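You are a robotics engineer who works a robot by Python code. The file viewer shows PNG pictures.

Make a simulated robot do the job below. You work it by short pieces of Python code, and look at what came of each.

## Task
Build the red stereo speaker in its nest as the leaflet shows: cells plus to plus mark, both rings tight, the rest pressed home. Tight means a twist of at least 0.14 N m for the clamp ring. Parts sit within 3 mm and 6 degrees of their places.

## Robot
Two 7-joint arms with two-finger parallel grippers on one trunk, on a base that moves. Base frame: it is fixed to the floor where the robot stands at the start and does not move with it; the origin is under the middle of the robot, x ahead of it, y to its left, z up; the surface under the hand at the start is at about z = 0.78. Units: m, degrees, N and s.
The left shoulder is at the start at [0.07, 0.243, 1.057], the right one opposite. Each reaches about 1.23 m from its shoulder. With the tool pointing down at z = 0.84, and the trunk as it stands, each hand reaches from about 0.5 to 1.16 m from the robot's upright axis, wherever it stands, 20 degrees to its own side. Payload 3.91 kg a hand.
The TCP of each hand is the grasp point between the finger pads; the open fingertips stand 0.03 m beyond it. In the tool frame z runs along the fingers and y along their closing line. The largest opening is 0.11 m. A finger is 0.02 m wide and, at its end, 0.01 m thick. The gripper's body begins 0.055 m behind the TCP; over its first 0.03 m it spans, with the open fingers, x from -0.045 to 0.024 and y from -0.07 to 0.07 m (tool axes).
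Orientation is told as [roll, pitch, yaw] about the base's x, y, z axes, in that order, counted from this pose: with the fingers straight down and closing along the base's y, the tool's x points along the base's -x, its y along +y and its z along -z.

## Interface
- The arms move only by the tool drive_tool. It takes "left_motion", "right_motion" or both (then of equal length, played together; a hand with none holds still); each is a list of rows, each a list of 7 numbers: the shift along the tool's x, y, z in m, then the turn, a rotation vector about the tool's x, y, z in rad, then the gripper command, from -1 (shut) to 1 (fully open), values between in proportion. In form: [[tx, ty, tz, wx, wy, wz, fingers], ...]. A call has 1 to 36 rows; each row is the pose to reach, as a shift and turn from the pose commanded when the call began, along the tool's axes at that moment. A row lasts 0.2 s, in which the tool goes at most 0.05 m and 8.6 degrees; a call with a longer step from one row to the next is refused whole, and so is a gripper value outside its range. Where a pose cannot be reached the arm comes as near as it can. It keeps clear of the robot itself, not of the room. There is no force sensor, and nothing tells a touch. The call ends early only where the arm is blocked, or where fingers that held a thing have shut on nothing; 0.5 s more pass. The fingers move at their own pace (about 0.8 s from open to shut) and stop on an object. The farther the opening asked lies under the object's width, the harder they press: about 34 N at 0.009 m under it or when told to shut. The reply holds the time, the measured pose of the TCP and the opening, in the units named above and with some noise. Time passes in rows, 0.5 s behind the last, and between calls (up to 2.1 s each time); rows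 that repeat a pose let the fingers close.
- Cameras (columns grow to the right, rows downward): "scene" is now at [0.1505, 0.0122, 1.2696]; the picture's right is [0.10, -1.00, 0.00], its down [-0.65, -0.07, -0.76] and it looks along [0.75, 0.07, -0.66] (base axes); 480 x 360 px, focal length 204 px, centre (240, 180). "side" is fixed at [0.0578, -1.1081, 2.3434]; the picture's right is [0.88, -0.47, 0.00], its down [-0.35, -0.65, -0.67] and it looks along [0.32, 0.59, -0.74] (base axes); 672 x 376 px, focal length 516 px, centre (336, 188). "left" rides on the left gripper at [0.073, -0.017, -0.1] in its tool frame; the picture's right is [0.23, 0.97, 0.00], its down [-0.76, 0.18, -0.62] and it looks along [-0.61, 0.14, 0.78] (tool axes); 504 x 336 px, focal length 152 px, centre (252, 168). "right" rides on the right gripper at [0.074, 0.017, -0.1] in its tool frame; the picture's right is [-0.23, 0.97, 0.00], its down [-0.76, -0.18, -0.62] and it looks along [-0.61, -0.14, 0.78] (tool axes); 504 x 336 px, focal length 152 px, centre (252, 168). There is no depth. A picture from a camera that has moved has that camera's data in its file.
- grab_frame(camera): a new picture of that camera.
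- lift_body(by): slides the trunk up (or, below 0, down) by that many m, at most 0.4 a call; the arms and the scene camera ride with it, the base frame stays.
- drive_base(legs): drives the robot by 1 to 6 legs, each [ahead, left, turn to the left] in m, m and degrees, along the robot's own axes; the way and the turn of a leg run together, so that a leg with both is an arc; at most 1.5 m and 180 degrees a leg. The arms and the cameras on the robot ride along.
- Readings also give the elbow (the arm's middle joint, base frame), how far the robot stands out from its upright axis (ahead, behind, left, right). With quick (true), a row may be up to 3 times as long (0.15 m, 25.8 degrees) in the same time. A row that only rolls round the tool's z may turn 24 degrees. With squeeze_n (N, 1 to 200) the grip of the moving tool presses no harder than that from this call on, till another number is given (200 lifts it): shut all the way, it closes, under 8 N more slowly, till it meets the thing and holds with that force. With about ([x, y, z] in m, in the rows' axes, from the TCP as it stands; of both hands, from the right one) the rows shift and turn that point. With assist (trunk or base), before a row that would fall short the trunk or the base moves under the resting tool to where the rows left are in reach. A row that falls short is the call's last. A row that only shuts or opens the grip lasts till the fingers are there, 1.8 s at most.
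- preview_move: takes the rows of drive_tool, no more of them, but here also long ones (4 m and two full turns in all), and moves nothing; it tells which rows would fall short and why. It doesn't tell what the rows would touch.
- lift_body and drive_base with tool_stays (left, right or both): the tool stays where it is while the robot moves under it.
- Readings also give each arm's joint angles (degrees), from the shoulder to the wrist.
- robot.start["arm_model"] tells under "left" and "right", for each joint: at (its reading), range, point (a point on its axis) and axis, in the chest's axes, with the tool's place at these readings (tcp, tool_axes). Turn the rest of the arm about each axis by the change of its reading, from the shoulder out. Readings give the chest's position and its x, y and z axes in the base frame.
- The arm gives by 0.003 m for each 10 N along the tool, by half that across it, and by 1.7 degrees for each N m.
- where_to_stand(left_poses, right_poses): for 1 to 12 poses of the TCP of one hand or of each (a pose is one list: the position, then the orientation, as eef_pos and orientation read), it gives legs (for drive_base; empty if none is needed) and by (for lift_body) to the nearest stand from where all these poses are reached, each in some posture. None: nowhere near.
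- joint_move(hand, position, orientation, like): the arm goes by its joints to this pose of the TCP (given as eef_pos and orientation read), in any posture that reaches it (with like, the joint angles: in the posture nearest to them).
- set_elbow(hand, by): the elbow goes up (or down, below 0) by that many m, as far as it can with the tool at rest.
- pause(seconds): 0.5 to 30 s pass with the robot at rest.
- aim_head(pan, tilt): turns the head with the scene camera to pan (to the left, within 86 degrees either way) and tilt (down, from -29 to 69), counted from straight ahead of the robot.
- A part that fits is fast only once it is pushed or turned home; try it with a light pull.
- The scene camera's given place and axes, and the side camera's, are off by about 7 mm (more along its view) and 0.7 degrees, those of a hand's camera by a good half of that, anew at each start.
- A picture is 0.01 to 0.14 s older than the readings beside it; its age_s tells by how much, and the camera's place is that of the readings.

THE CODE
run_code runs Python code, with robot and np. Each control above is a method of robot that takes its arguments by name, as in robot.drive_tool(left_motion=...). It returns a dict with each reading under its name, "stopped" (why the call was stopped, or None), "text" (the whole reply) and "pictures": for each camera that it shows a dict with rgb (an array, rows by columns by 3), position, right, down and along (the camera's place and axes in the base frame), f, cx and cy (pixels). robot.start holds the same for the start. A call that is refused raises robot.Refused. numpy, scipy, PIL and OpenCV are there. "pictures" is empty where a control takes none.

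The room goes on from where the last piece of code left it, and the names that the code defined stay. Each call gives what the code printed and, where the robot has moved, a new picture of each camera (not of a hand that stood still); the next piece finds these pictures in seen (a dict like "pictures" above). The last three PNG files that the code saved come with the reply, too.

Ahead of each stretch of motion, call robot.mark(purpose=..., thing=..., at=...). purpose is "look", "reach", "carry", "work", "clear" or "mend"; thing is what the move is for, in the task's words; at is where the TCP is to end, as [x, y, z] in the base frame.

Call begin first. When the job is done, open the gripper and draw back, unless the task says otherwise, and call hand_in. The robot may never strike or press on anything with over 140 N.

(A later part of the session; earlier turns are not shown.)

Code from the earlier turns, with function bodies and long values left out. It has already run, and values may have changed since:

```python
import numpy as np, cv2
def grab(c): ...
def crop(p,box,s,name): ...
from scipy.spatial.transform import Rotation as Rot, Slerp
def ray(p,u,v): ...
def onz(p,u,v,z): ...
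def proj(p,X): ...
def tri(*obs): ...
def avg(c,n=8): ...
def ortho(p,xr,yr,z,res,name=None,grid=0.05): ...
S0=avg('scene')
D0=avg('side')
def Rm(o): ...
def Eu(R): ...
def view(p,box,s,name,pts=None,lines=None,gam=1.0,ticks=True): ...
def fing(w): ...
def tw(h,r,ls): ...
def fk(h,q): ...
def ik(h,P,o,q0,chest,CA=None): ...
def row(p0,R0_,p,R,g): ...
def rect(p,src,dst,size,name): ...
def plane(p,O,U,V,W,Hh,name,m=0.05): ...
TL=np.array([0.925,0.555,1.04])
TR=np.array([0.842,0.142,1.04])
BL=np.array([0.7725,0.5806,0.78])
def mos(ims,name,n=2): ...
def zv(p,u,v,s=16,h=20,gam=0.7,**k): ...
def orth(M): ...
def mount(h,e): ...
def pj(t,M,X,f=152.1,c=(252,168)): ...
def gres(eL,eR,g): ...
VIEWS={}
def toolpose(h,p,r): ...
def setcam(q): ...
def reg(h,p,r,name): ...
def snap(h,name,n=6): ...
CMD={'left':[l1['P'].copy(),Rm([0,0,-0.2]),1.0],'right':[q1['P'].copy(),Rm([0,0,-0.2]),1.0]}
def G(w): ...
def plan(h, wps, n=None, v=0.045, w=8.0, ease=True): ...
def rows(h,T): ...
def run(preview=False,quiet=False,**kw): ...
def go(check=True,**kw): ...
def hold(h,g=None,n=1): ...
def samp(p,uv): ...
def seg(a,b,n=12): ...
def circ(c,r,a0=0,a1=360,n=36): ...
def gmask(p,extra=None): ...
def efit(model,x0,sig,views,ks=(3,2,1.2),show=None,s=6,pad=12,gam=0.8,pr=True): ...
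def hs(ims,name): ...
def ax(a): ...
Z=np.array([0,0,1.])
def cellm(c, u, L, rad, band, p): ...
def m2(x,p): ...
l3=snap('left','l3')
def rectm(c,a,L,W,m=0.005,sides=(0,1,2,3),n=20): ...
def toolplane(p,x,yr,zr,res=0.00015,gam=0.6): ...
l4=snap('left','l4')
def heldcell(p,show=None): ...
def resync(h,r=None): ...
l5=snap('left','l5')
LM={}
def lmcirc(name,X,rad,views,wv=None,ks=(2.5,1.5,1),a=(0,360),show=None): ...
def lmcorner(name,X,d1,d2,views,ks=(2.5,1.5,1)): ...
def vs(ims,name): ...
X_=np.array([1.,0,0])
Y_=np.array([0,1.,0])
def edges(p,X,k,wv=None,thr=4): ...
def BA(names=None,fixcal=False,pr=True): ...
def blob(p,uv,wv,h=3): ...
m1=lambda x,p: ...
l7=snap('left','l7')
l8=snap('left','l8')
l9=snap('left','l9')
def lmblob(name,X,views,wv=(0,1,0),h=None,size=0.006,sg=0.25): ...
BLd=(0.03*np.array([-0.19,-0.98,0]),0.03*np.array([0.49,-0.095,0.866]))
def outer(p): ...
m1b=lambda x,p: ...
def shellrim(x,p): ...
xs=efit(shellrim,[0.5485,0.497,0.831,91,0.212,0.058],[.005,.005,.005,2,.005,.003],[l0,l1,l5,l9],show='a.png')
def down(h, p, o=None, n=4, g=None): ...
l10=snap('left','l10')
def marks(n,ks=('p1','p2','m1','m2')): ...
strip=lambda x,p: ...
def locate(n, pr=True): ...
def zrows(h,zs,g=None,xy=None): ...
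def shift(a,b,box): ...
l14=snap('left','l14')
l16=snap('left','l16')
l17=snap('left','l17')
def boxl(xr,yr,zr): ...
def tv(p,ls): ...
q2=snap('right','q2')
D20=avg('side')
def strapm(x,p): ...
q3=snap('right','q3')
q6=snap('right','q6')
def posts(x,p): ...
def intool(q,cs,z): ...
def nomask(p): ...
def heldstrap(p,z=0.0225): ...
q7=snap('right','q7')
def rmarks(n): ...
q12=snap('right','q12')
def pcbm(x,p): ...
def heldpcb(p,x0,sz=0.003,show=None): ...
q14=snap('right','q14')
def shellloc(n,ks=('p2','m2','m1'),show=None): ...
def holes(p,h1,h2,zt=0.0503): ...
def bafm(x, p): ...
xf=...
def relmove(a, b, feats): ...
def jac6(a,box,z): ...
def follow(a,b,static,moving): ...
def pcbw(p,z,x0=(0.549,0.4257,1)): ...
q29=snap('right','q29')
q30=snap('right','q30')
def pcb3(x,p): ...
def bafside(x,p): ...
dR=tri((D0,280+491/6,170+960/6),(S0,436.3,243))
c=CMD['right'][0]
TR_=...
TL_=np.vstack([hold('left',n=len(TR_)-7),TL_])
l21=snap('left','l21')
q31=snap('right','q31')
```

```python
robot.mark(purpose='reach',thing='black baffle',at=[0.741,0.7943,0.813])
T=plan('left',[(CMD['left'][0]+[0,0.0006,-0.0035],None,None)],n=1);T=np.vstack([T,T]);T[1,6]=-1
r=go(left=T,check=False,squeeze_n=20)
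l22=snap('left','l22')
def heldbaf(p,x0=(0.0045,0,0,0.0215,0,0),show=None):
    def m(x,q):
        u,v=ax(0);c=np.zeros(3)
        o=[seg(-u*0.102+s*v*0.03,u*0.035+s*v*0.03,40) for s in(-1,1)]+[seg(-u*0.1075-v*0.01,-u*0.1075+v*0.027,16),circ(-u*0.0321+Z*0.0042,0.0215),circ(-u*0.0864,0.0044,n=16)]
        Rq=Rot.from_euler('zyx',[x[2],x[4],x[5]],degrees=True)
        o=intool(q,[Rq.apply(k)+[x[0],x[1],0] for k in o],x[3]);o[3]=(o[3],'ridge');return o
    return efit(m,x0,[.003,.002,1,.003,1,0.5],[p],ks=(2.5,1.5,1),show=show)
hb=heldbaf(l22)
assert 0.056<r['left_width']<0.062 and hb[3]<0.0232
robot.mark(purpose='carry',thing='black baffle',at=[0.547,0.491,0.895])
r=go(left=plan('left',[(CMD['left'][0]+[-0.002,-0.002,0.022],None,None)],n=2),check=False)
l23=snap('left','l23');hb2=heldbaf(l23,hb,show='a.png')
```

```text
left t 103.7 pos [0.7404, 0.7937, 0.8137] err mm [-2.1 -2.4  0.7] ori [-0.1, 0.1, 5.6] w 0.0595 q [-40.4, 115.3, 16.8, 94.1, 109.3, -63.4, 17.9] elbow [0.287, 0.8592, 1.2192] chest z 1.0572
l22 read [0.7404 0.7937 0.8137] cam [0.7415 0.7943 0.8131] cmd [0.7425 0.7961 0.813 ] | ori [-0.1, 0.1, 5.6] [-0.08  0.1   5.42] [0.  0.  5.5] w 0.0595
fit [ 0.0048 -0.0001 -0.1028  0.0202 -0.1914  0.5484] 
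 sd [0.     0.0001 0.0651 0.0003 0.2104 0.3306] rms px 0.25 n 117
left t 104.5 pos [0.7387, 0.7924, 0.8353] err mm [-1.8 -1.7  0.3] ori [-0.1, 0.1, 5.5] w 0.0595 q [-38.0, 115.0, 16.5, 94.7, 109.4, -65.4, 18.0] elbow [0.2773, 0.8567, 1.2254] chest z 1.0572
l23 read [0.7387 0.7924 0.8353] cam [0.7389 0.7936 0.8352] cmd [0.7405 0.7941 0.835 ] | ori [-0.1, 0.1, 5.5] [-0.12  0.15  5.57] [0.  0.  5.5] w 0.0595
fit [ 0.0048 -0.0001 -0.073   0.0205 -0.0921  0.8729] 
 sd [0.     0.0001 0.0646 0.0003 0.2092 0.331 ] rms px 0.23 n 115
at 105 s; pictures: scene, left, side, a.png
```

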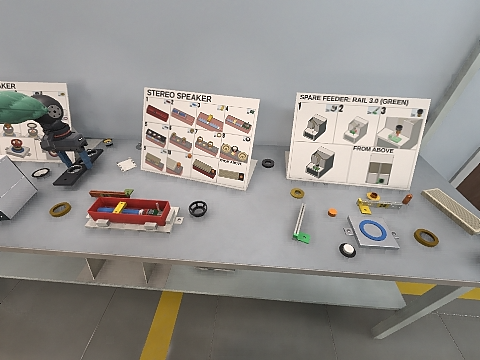

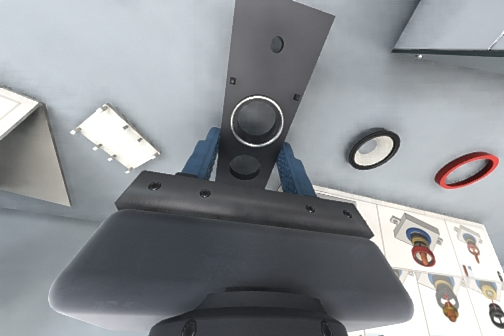

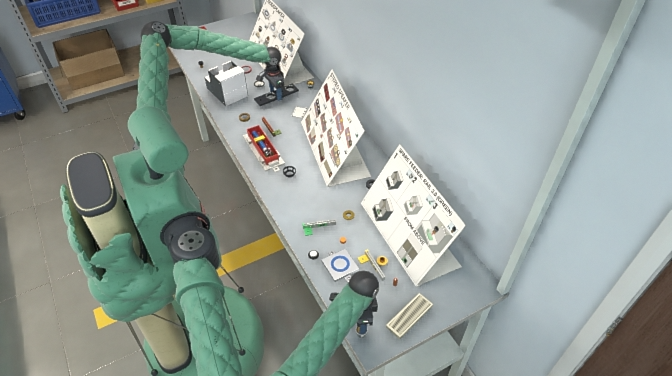

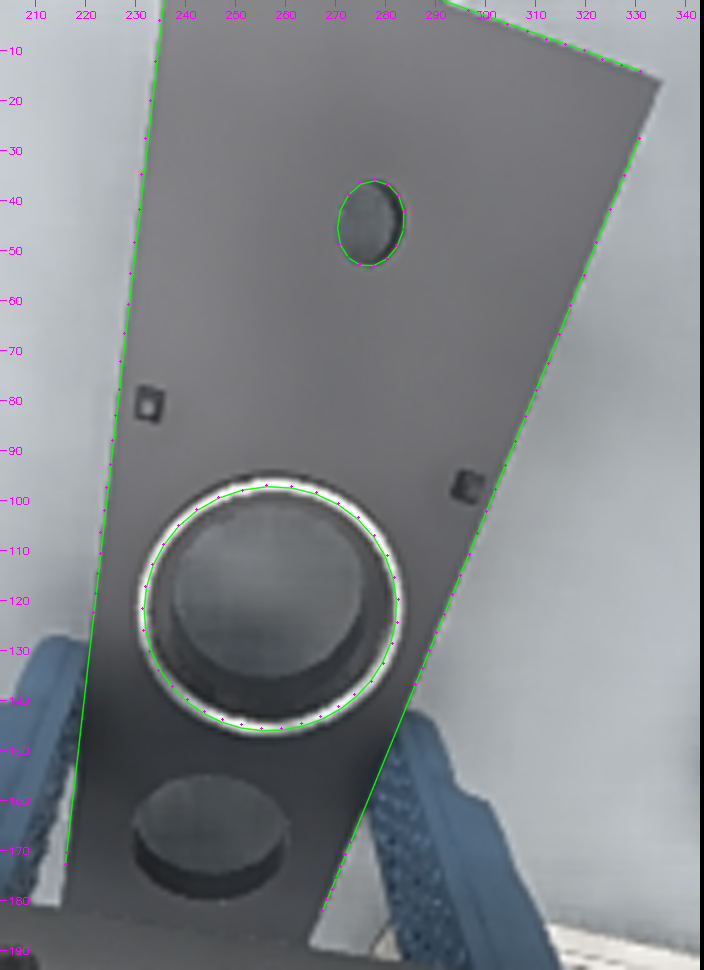

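```python
robot.mark(purpose='carry',thing='black baffle',at=[0.5473,0.491,0.893])
T=plan('left',[([0.715,0.75,0.89],15,None),([0.60,0.57,0.915],70,None),([0.5485,0.4925,0.905],91,None),([0.5485,0.492,0.895],91,None)])
T=np.vstack([T,T[-1:]-[0,0,0.002,0,0,0,0]])
r=go(left=T)
l24=snap('left','l24');hb=heldbaf(l24,hb)
view(l24,(150,0,370,195),6,'a.png',gam=0.55,pts=[LM[k]['X'] for k in('t1','t2','nest1','nest2','nest3')]+[[0.5488,0.409,0.851]])
```

```text
14 rows: every row is in reach
left t 108.4 pos [0.5474, 0.4911, 0.8917] err mm [-1.1 -0.9 -1.3] ori [-0.1, -0.1, 91.1] w 0.0595 q [-19.9, 130.8, 7.5, 136.2, 108.1, -52.1, 141.5] elbow [0.2558, 0.7786, 1.381] chest z 1.0576
l24 read [0.5474 0.4911 0.8917] cam [0.5476 0.4927 0.8933] cmd [0.5485 0.492  0.893 ] | ori [-0.1, -0.1, 91.1] [-0.12 -0.09 91.07] [ 0.  0. 91.] w 0.0595
fit [ 0.0049 -0.0001 -0.0934  0.0203 -0.1552  0.7669] 
 sd [0.     0.0001 0.0639 0.0002 0.2024 0.3261] rms px 0.20 n 116
at 108 s; pictures: scene, left, side, a.png
```

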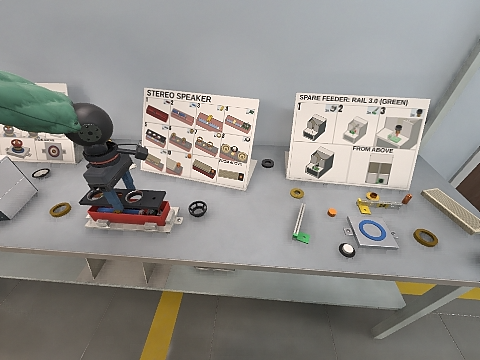

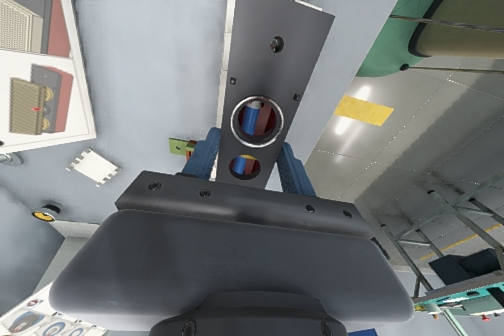

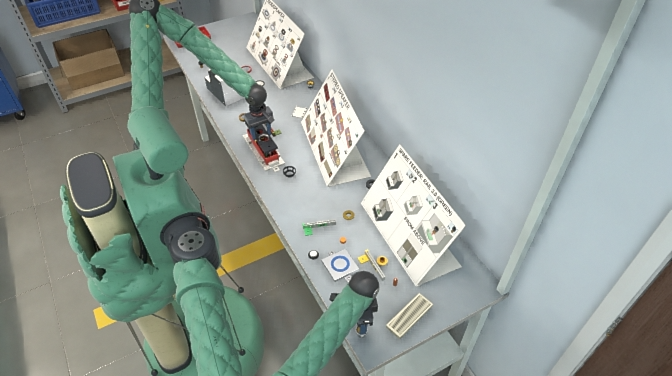

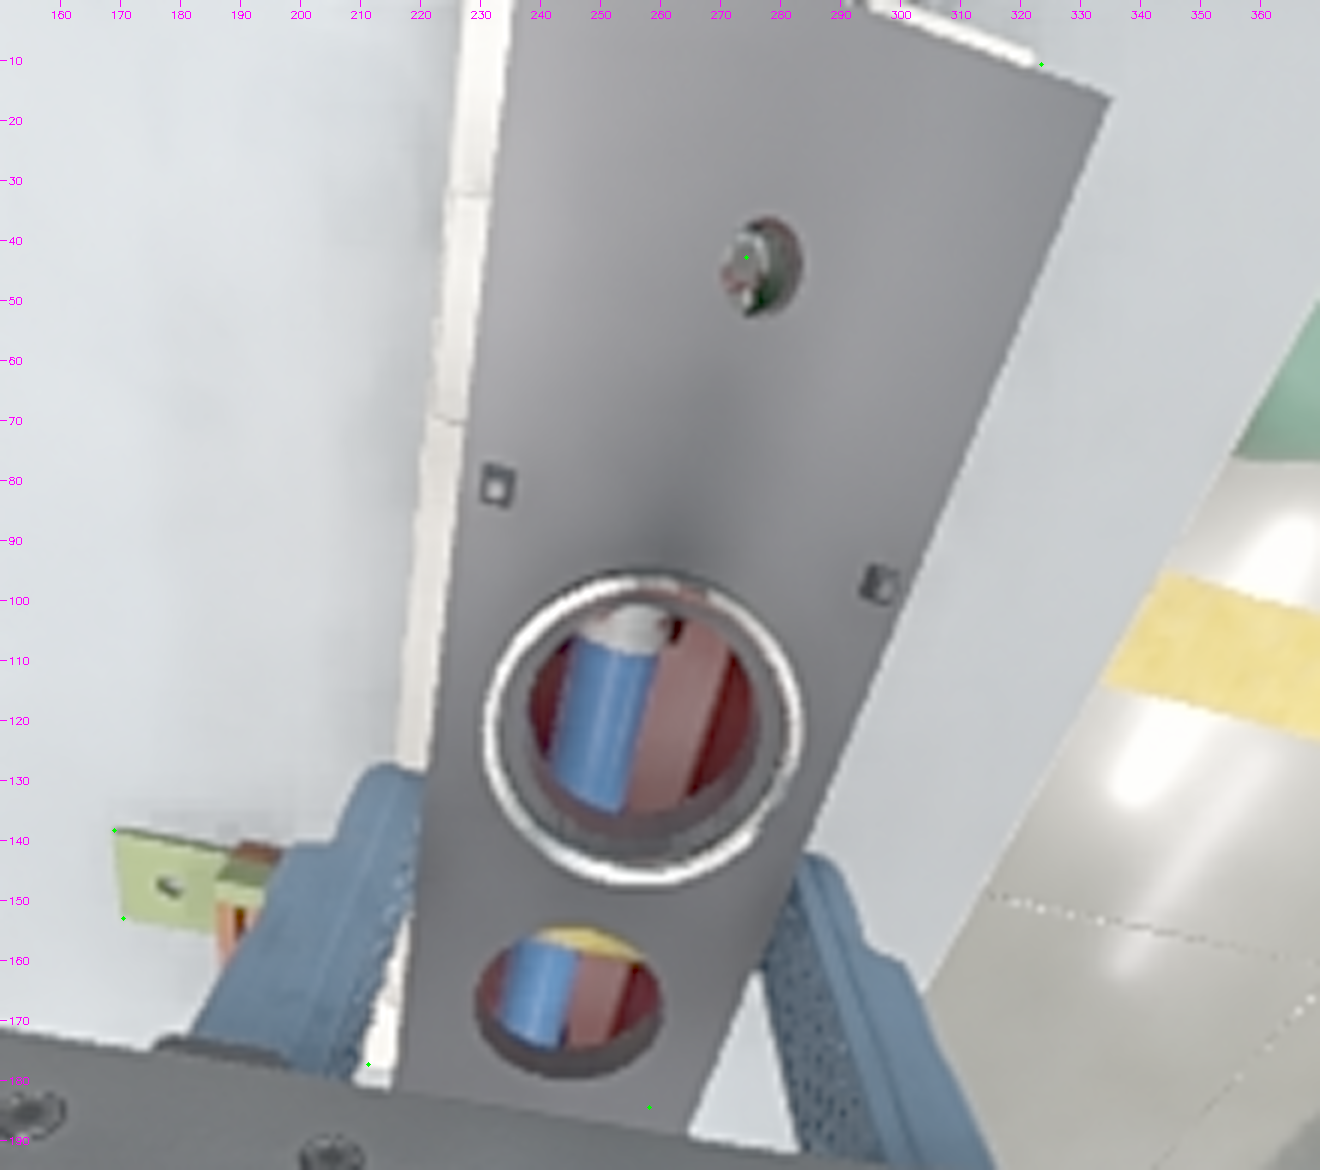

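```python
STAT={'t1':(-0.018*X_,0.018*Y_),'t2':(-0.018*X_,-0.018*Y_),'BL':BLd,'nest2':(0.018*X_,-0.02*Y_),'nest3':(0.018*X_,0.02*Y_),'nest1':(-0.02*X_,-0.02*Y_)}
def statloc(n,ks,copy=False,show=None):
    if copy: VIEWS[n+'w']=dict(VIEWS[n]);n+='w'
    ims=[lmcorner(k,LM[k]['X'],*STAT[k],[n]) for k in ks]
    if show: hs(ims,show)
    locate(n);return VIEWS[n]
w29=statloc('q29',('t1','nest2','nest3'),True);w30=statloc('q30',('nest2','nest3'),True)
RED=[-0.8,0.5,0.5]
def rim2(x,p):
    u,v=ax(x[3]);c=x[:3];d=p['position']-c;o=[]
    for i,k in enumerate((d@v<x[5]/2,-d@v<x[5]/2,d@u<x[4]/2,-d@u<x[4]/2)):
        if k:o+=rectm(c,x[3],x[4],x[5],sides=(i,),n=30)
    return o
print('orig');xs=efit(rim2,xs,[.005,.005,.005,2,.005,.003],[l9,l10,l16,l17,q6,q7,q14,q29,q30],ks=(2,1.5,1))
print('now');xs_now=efit(rim2,xs,[.005,.005,1e-6,2,1e-6,1e-6],[w29,w30],ks=(2.5,1.5,1))
efit(rim2,xs,[.005,.005,1e-6,2,1e-6,1e-6],[q29,q30],ks=(2.5,1.5,1))
statloc('l24',('t1','BL'))
def bafw(p,hb): return p['P']+p['R']@[-hb[0],hb[1],hb[3]+0.012],Eu(p['R'])[2]+hb[2]
print(bafw(l24,hb))
def cellthru(p):
    def m(x,p):
        o=cellm(np.r_[x[:2],0.803],ax(91)[0],0.064,0.009,0.011,p);return [o[0][2:9],o[1][1:11],o[3]]
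    return efit(m,[0.5478,0.4930],[.003,.003],[p],ks=(2,1))
print('cell2 in bay frame');efit(lambda x,p:cellm(np.r_[x[:2],0.803],ax(91)[0],0.064,0.009,0.011,p)[3:4],[0.5478,0.4935],[1e-6,.003],[q14,q29,q6],ks=(2,1))
cellthru(l24)
```

```text
q29w P [0.5514 0.435  0.8739] -cmd [-0.1 -1.  -1.1] ori [-0.4   0.34  1.15] res 4.1
q30w P [0.5493 0.4348 0.846 ] -cmd [-1.7 -0.7 17. ] ori [0.06 0.08 1.11] res 0.4
orig
fit [ 0.5482  0.4949  0.8294 90.8718  0.213   0.0591] 
 sd [0.     0.     0.0001 0.032  0.0002 0.0001] rms px 0.34 n 282
now
fit [ 0.5476  0.4965  0.8294 90.605   0.213   0.0591] 
 sd [0.0001 0.0001 0.     0.1078 0.     0.    ] rms px 0.34 n 76
fit [ 0.5481  0.4949  0.8294 90.9026  0.213   0.0591] 
 sd [0.0001 0.0001 0.     0.1078 0.     0.    ] rms px 0.33 n 72
l24 P [0.5471 0.4924 0.8925] -cmd [-1.4  0.4 -0.5] ori [-0.09 -0.11 91.1 ] res 2.4
(array([0.5472, 0.4973, 0.8603]), np.float64(91.00513657482946))
cell2 in bay frame
fit [0.5478 0.4929] 
 sd [0.     0.0001] rms px 0.28 n 25
fit [0.5481 0.4934] 
 sd [0.0001 0.0001] rms px 0.15 n 24
at 108 s; pictures: none, as the robot has not moved
```

```python
robot.mark(purpose='carry',thing='black baffle',at=[0.5478,0.4917,0.860])
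c=CMD['left'][0][:2]+[0.0005,-0.0004]
r=go(left=zrows('left',(0.889,0.884,0.877,0.870,0.867,0.8665),xy=c),check=False)
l25=snap('left','l25');hb=heldbaf(l25,hb);statloc('l25',('t1','BL'));print(bafw(l25,hb));cellthru(l25)
S25=avg('scene')
hs([view(l25,(200,0,350,195),5,None,gam=0.55),view(S25,(80,175,185,240),7,None,gam=0.7)],'a.png')
```

```text
left t 110.1 pos [0.5481, 0.4908, 0.8657] err mm [-0.9 -0.8 -0.8] ori [0.0, -0.1, 91.0] w 0.0595 q [-23.4, 131.3, 7.4, 136.3, 104.9, -49.4, 143.6] elbow [0.2822, 0.777, 1.3734] chest z 1.0576
l25 read [0.5481 0.4908 0.8657] cam [0.548  0.4904 0.866 ] cmd [0.549  0.4916 0.8665] | ori [0.0, -0.1, 91.0] [ 0.04 -0.13 91.02] [ 0.  0. 91.] w 0.0595
fit [ 0.0049 -0.0001 -0.1241  0.0201 -0.2465  0.7832] 
 sd [0.     0.0001 0.064  0.0002 0.2026 0.3265] rms px 0.21 n 117
l25 P [0.5478 0.491  0.866 ] -cmd [-1.2 -0.6 -0.5] ori [ 0.04 -0.13 91.02] res 2.8
(array([0.5478, 0.496 , 0.8339]), np.float64(90.89397204677054))
fit [0.5478 0.4933] 
 sd [0.0001 0.0001] rms px 0.19 n 22
at 110 s; pictures: scene, left, side, a.png
```

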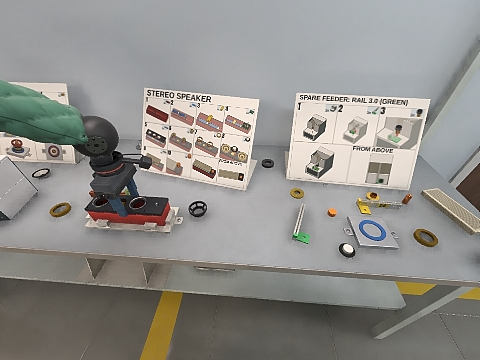

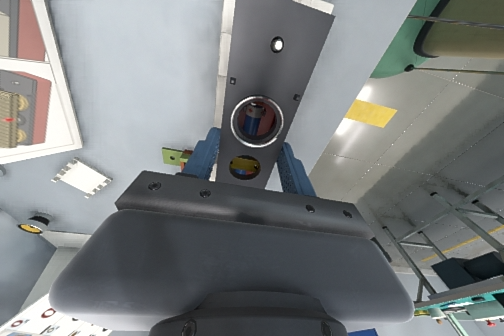

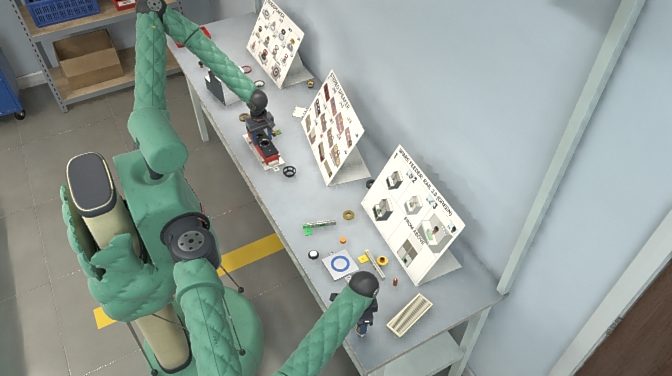

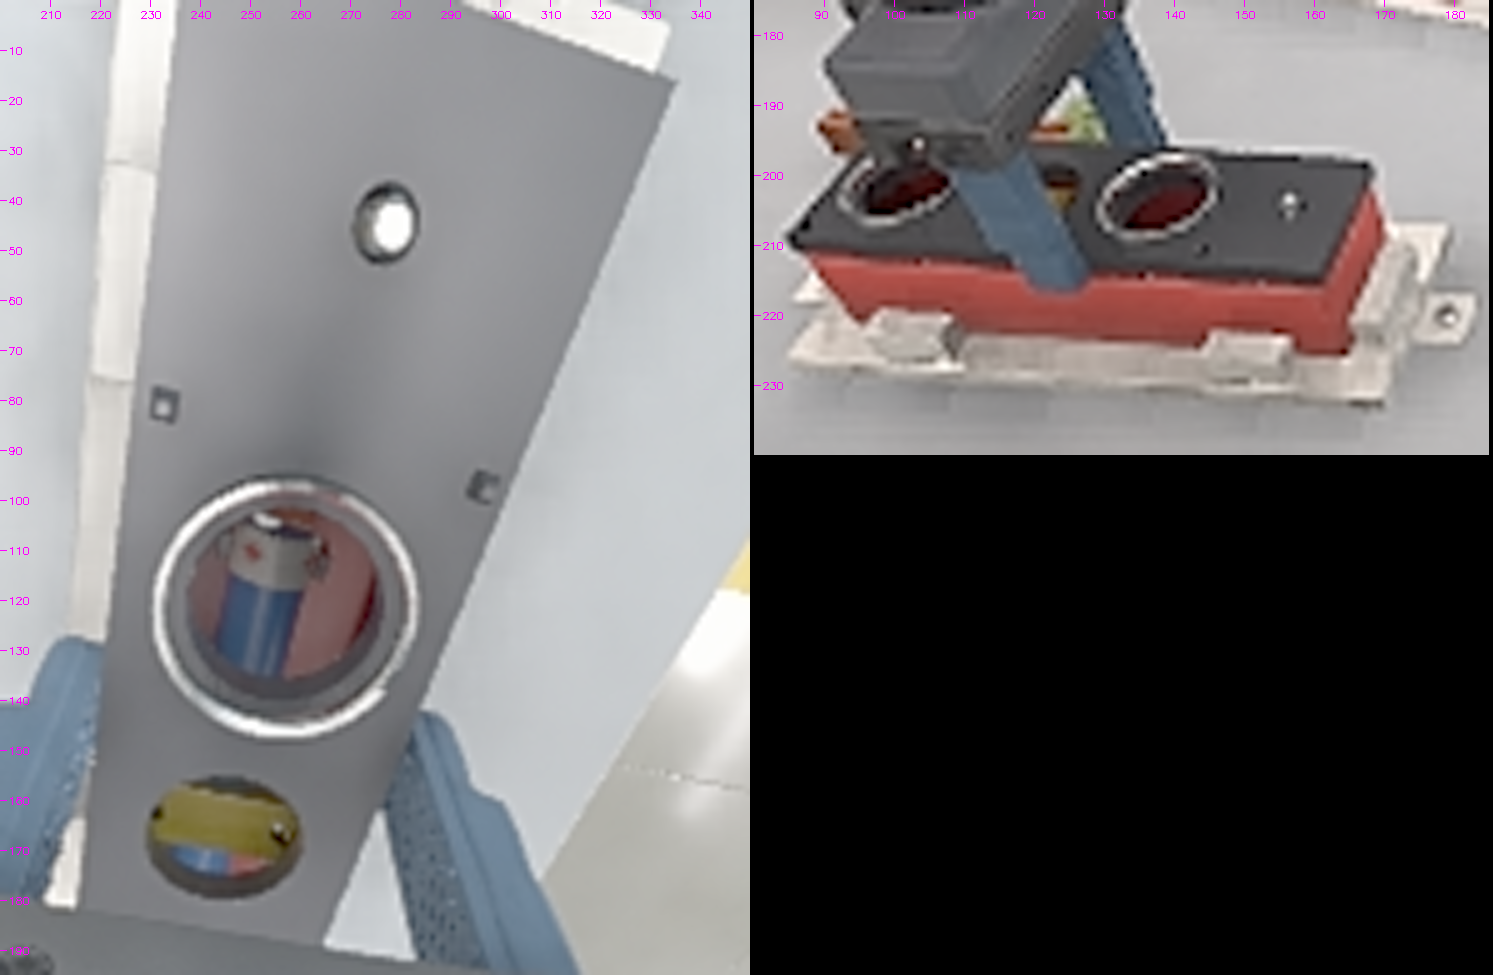

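```python
robot.mark(purpose='carry',thing='black baffle',at=[0.5478,0.4919,0.860])
c=CMD['left'][0][:2]+[0.0,0.0008]
r=go(left=zrows('left',(0.8655,0.8635,0.8615,0.8595,0.8575),xy=c),check=False)
l26=snap('left','l26');hb6=heldbaf(l26,hb);statloc('l26',('t1','BL'));print(bafw(l26,hb6));cellthru(l26)
S26=avg('scene')
hs([view(l26,(200,0,350,195),5,None,gam=0.55),view(S26,(80,175,185,240),7,None,gam=0.7)],'a.png')
```

```text
left t 111.2 pos [0.5477, 0.4911, 0.8635] err mm [-1.3 -1.3  6. ] ori [0.0, -0.1, 91.1] w 0.0595 q [-23.8, 131.3, 7.4, 136.0, 104.7, -49.2, 143.6] elbow [0.2819, 0.7767, 1.3743] chest z 1.0569
l26 read [0.5477 0.4911 0.8635] cam [0.5479 0.491  0.8637] cmd [0.549  0.4924 0.8575] | ori [0.0, -0.1, 91.1] [ 0.03 -0.04 91.08] [ 0.  0. 91.] w 0.0595
fit [ 0.0049 -0.0001 -0.1207  0.0201 -0.2733  0.8096] 
 sd [0.     0.0001 0.0645 0.0002 0.2025 0.3288] rms px 0.21 n 117
l26 P [0.548  0.491  0.8637] -cmd [-1.  -1.4  6.2] ori [-0.01 -0.07 91.09] res 0.8
(array([0.548 , 0.4959, 0.8316]), np.float64(90.97050803261837))
fit [0.5481 0.4923] 
 sd [0.0001 0.0001] rms px 0.18 n 22
at 111 s; pictures: scene, side, a.png
```

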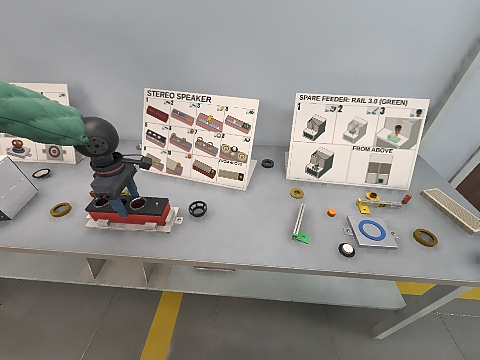

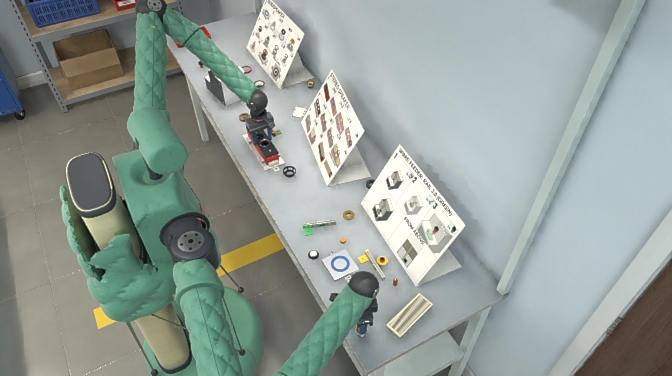

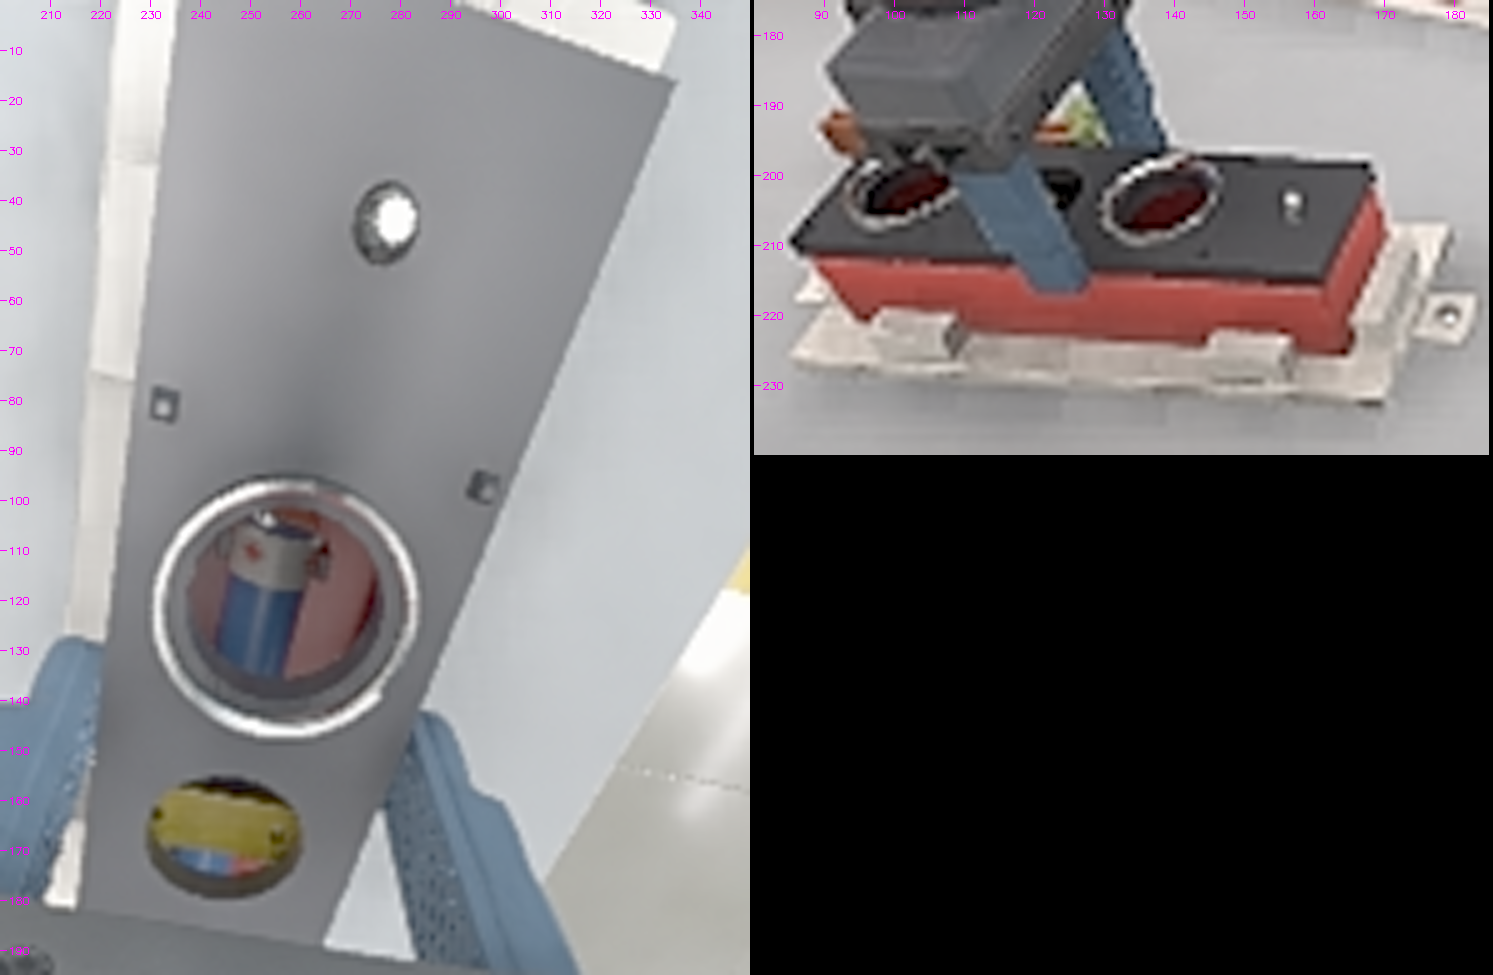

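```python
robot.mark(purpose='work',thing='black baffle',at=[0.548,0.491,0.860])
c=CMD['left'][0][:2]+[-0.0003,-0.0004]
r=go(left=zrows('left',(0.856,0.854,0.852,0.8505),xy=c),check=False,squeeze_n=33)
l27=snap('left','l27');hb7=heldbaf(l27,hb);statloc('l27',('t1','BL'));print(bafw(l27,hb7));cellthru(l27)
S27=avg('scene')
hs([view(l27,(200,0,350,195),5,None,gam=0.55),view(S27,(80,175,185,240),7,None,gam=0.7)],'a.png')
```

```text
left t 112.2 pos [0.5478, 0.4909, 0.8633] err mm [-0.9 -1.1 12.8] ori [-0.1, -0.2, 91.1] w 0.0597 q [-24.0, 131.3, 7.4, 135.9, 104.5, -49.2, 143.7] elbow [0.2816, 0.777, 1.3736] chest z 1.0593
l27 read [0.5478 0.4909 0.8633] cam [0.5479 0.4908 0.8635] cmd [0.5487 0.492  0.8505] | ori [-0.1, -0.2, 91.1] [-0.07 -0.12 91.1 ] [ 0.  0. 91.] w 0.0597
fit [ 0.0049 -0.0001 -0.1103  0.0201 -0.2497  0.8328] 
 sd [0.     0.0001 0.0643 0.0002 0.2019 0.3287] rms px 0.22 n 117
l27 P [0.548  0.4908 0.8634] -cmd [-0.7 -1.2 12.9] ori [-0.1  -0.16 91.1 ] res 0.6
(array([0.5481, 0.4958, 0.8313]), np.float64(90.99060666817877))
fit [0.5482 0.4922] 
 sd [0.0001 0.0001] rms px 0.18 n 23
at 112 s; pictures: scene, side, a.png
```

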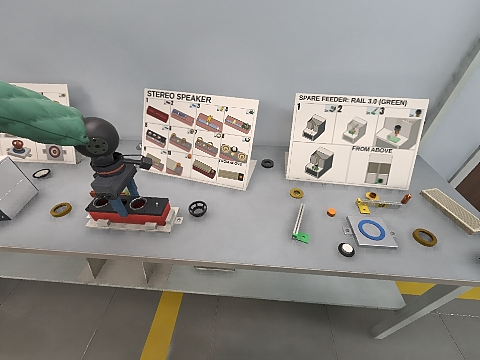

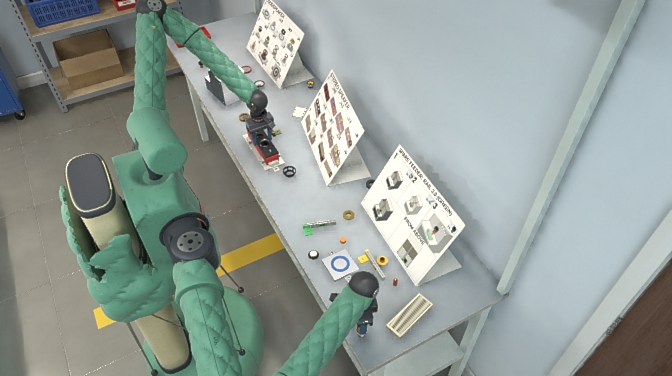

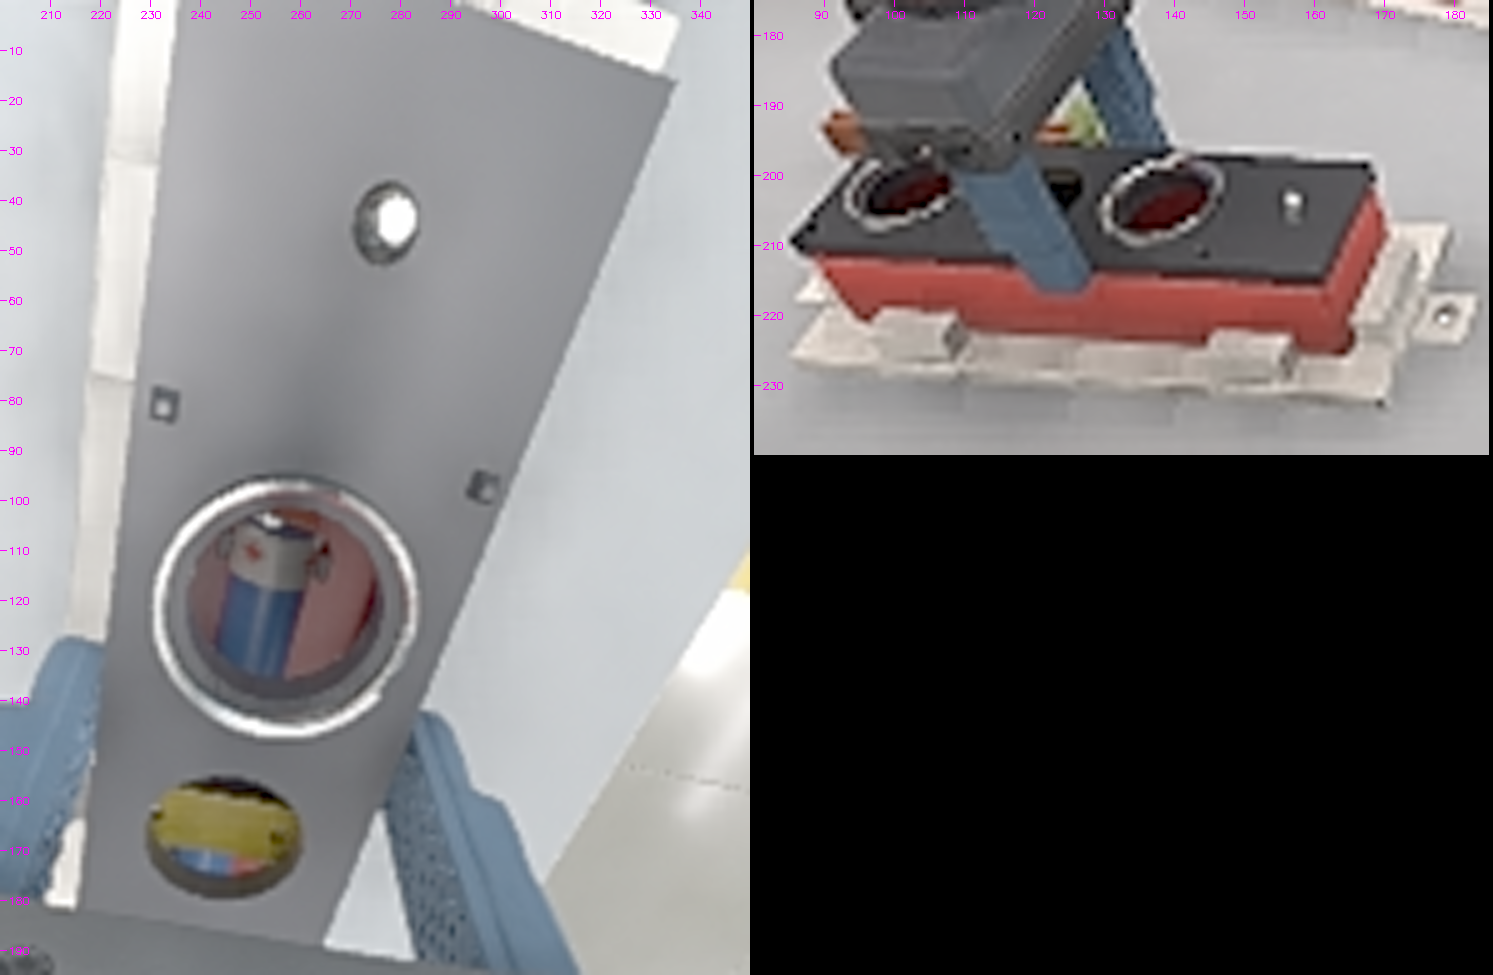

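```python
robot.mark(purpose='work',thing='black baffle',at=[0.548,0.491,0.866])
r=go(left=zrows('left',(0.860,0.8645,0.866)),check=False)
l28=snap('left','l28')
FS2=[((160,143,186,170),0.785),((50,155,115,200),0.785),((15,215,55,240),0.8),((60,125,90,155),0.79),((322,0,340,12),0.787)]
follow(l27,l28,FS2,[((243,103,266,122),0.808),((234,159,256,174),0.82),((274,38,283,49),0.85)])
d=np.clip(128+3*(l28['rgb']/l28['rgb'].mean()*l27['rgb'].mean()-l27['rgb']),0,255);crop(d,(140,0,360,200),5,'b.png')
```

```text
left t 113.1 pos [0.5471, 0.4909, 0.864] err mm [-1.6 -1.1 -2. ] ori [0.0, -0.1, 91.0] w 0.0594 q [-23.3, 131.2, 7.3, 136.3, 104.8, -49.5, 143.6] elbow [0.2802, 0.7743, 1.3722] chest z 1.0587
l28 read [0.5471 0.4909 0.864 ] cam [0.5471 0.4916 0.8651] cmd [0.5487 0.492  0.866 ] | ori [0.0, -0.1, 91.0] [ 0.15 -0.01 91.01] [ 0.  0. 91.] w 0.0594
hand moved (mm, deg) [-0.54  0.04  1.05 -0.08  0.08 -0.1 ] res 0.07
    [0.549 0.467 0.808] seen [ 0.7  -0.15] if at rest [-0.63 -0.46]
    [0.545 0.532 0.82 ] seen [-0.26 -0.33] if at rest [-0.38 -0.56]
    [0.55  0.409 0.85 ] seen [-1.28 -0.25] if at rest [-1.33 -0.37]
at 113 s; pictures: scene, side, b.png
```

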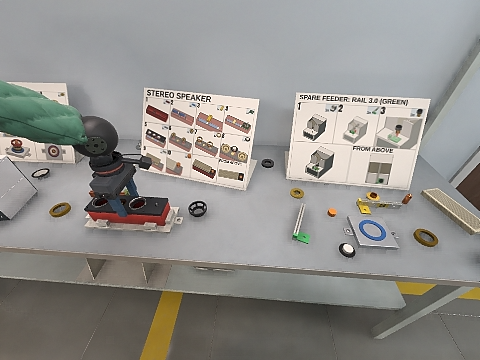

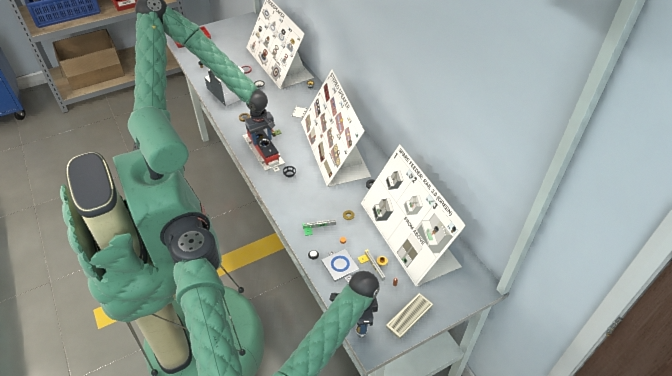

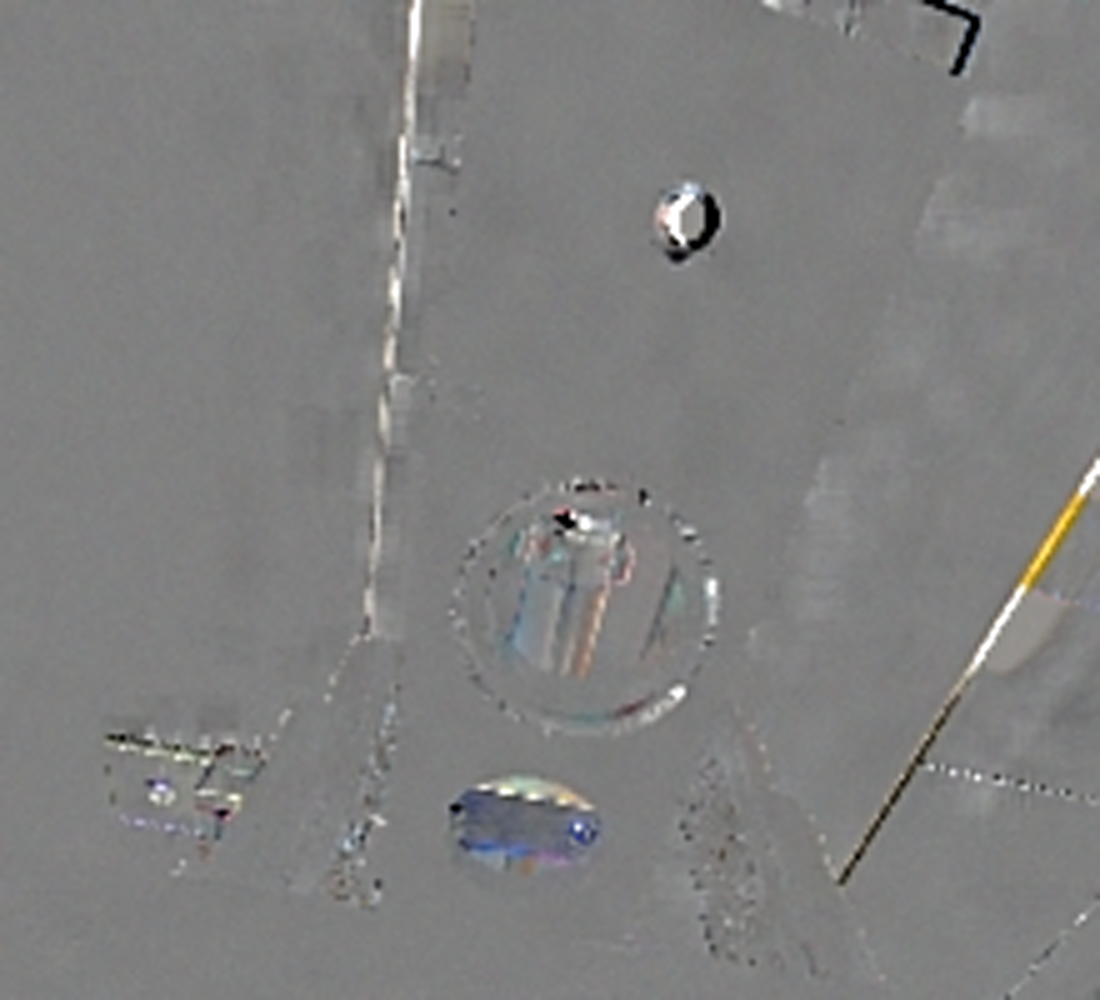

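```python
def midhole(x,q):
    o=[circ([0.0049+x[0],0,0],x[1],-70,70,20),circ([0.0049+x[0],0,-x[2]],x[1],-55,55,20),circ([0.0049+x[0],0,0],x[1],110,250,20)]
    return intool(q,o,0.0203)
efit(midhole,[0.0211,0.017,0.012],[.001,.001,.004],[l23],ks=(2,1.5,1),show='a.png')
hs([view(l14,(352,40,430,140),8,None,gam=0.6),view(l8,(305,128,385,205),9,None,gam=0.6)],'b.png')
rect(l5,[(52,180),(77,170),(117,203),(92,214)],[(1000,100),(900,350),(100,200),(250,0)],(1200,800),'c.png')
plane(l5,TL+0.0*(TR-TL)+0.42*(BL-TL),0.27*(TR-TL),0.28*(BL-TL),1200,900,'c.png')
```

```text
fit [0.0208 0.0174 0.0095] 
 sd [0.0001 0.0001 0.0002] rms px 0.15 n 60
at 113 s; pictures: a.png, b.png, c.png
```

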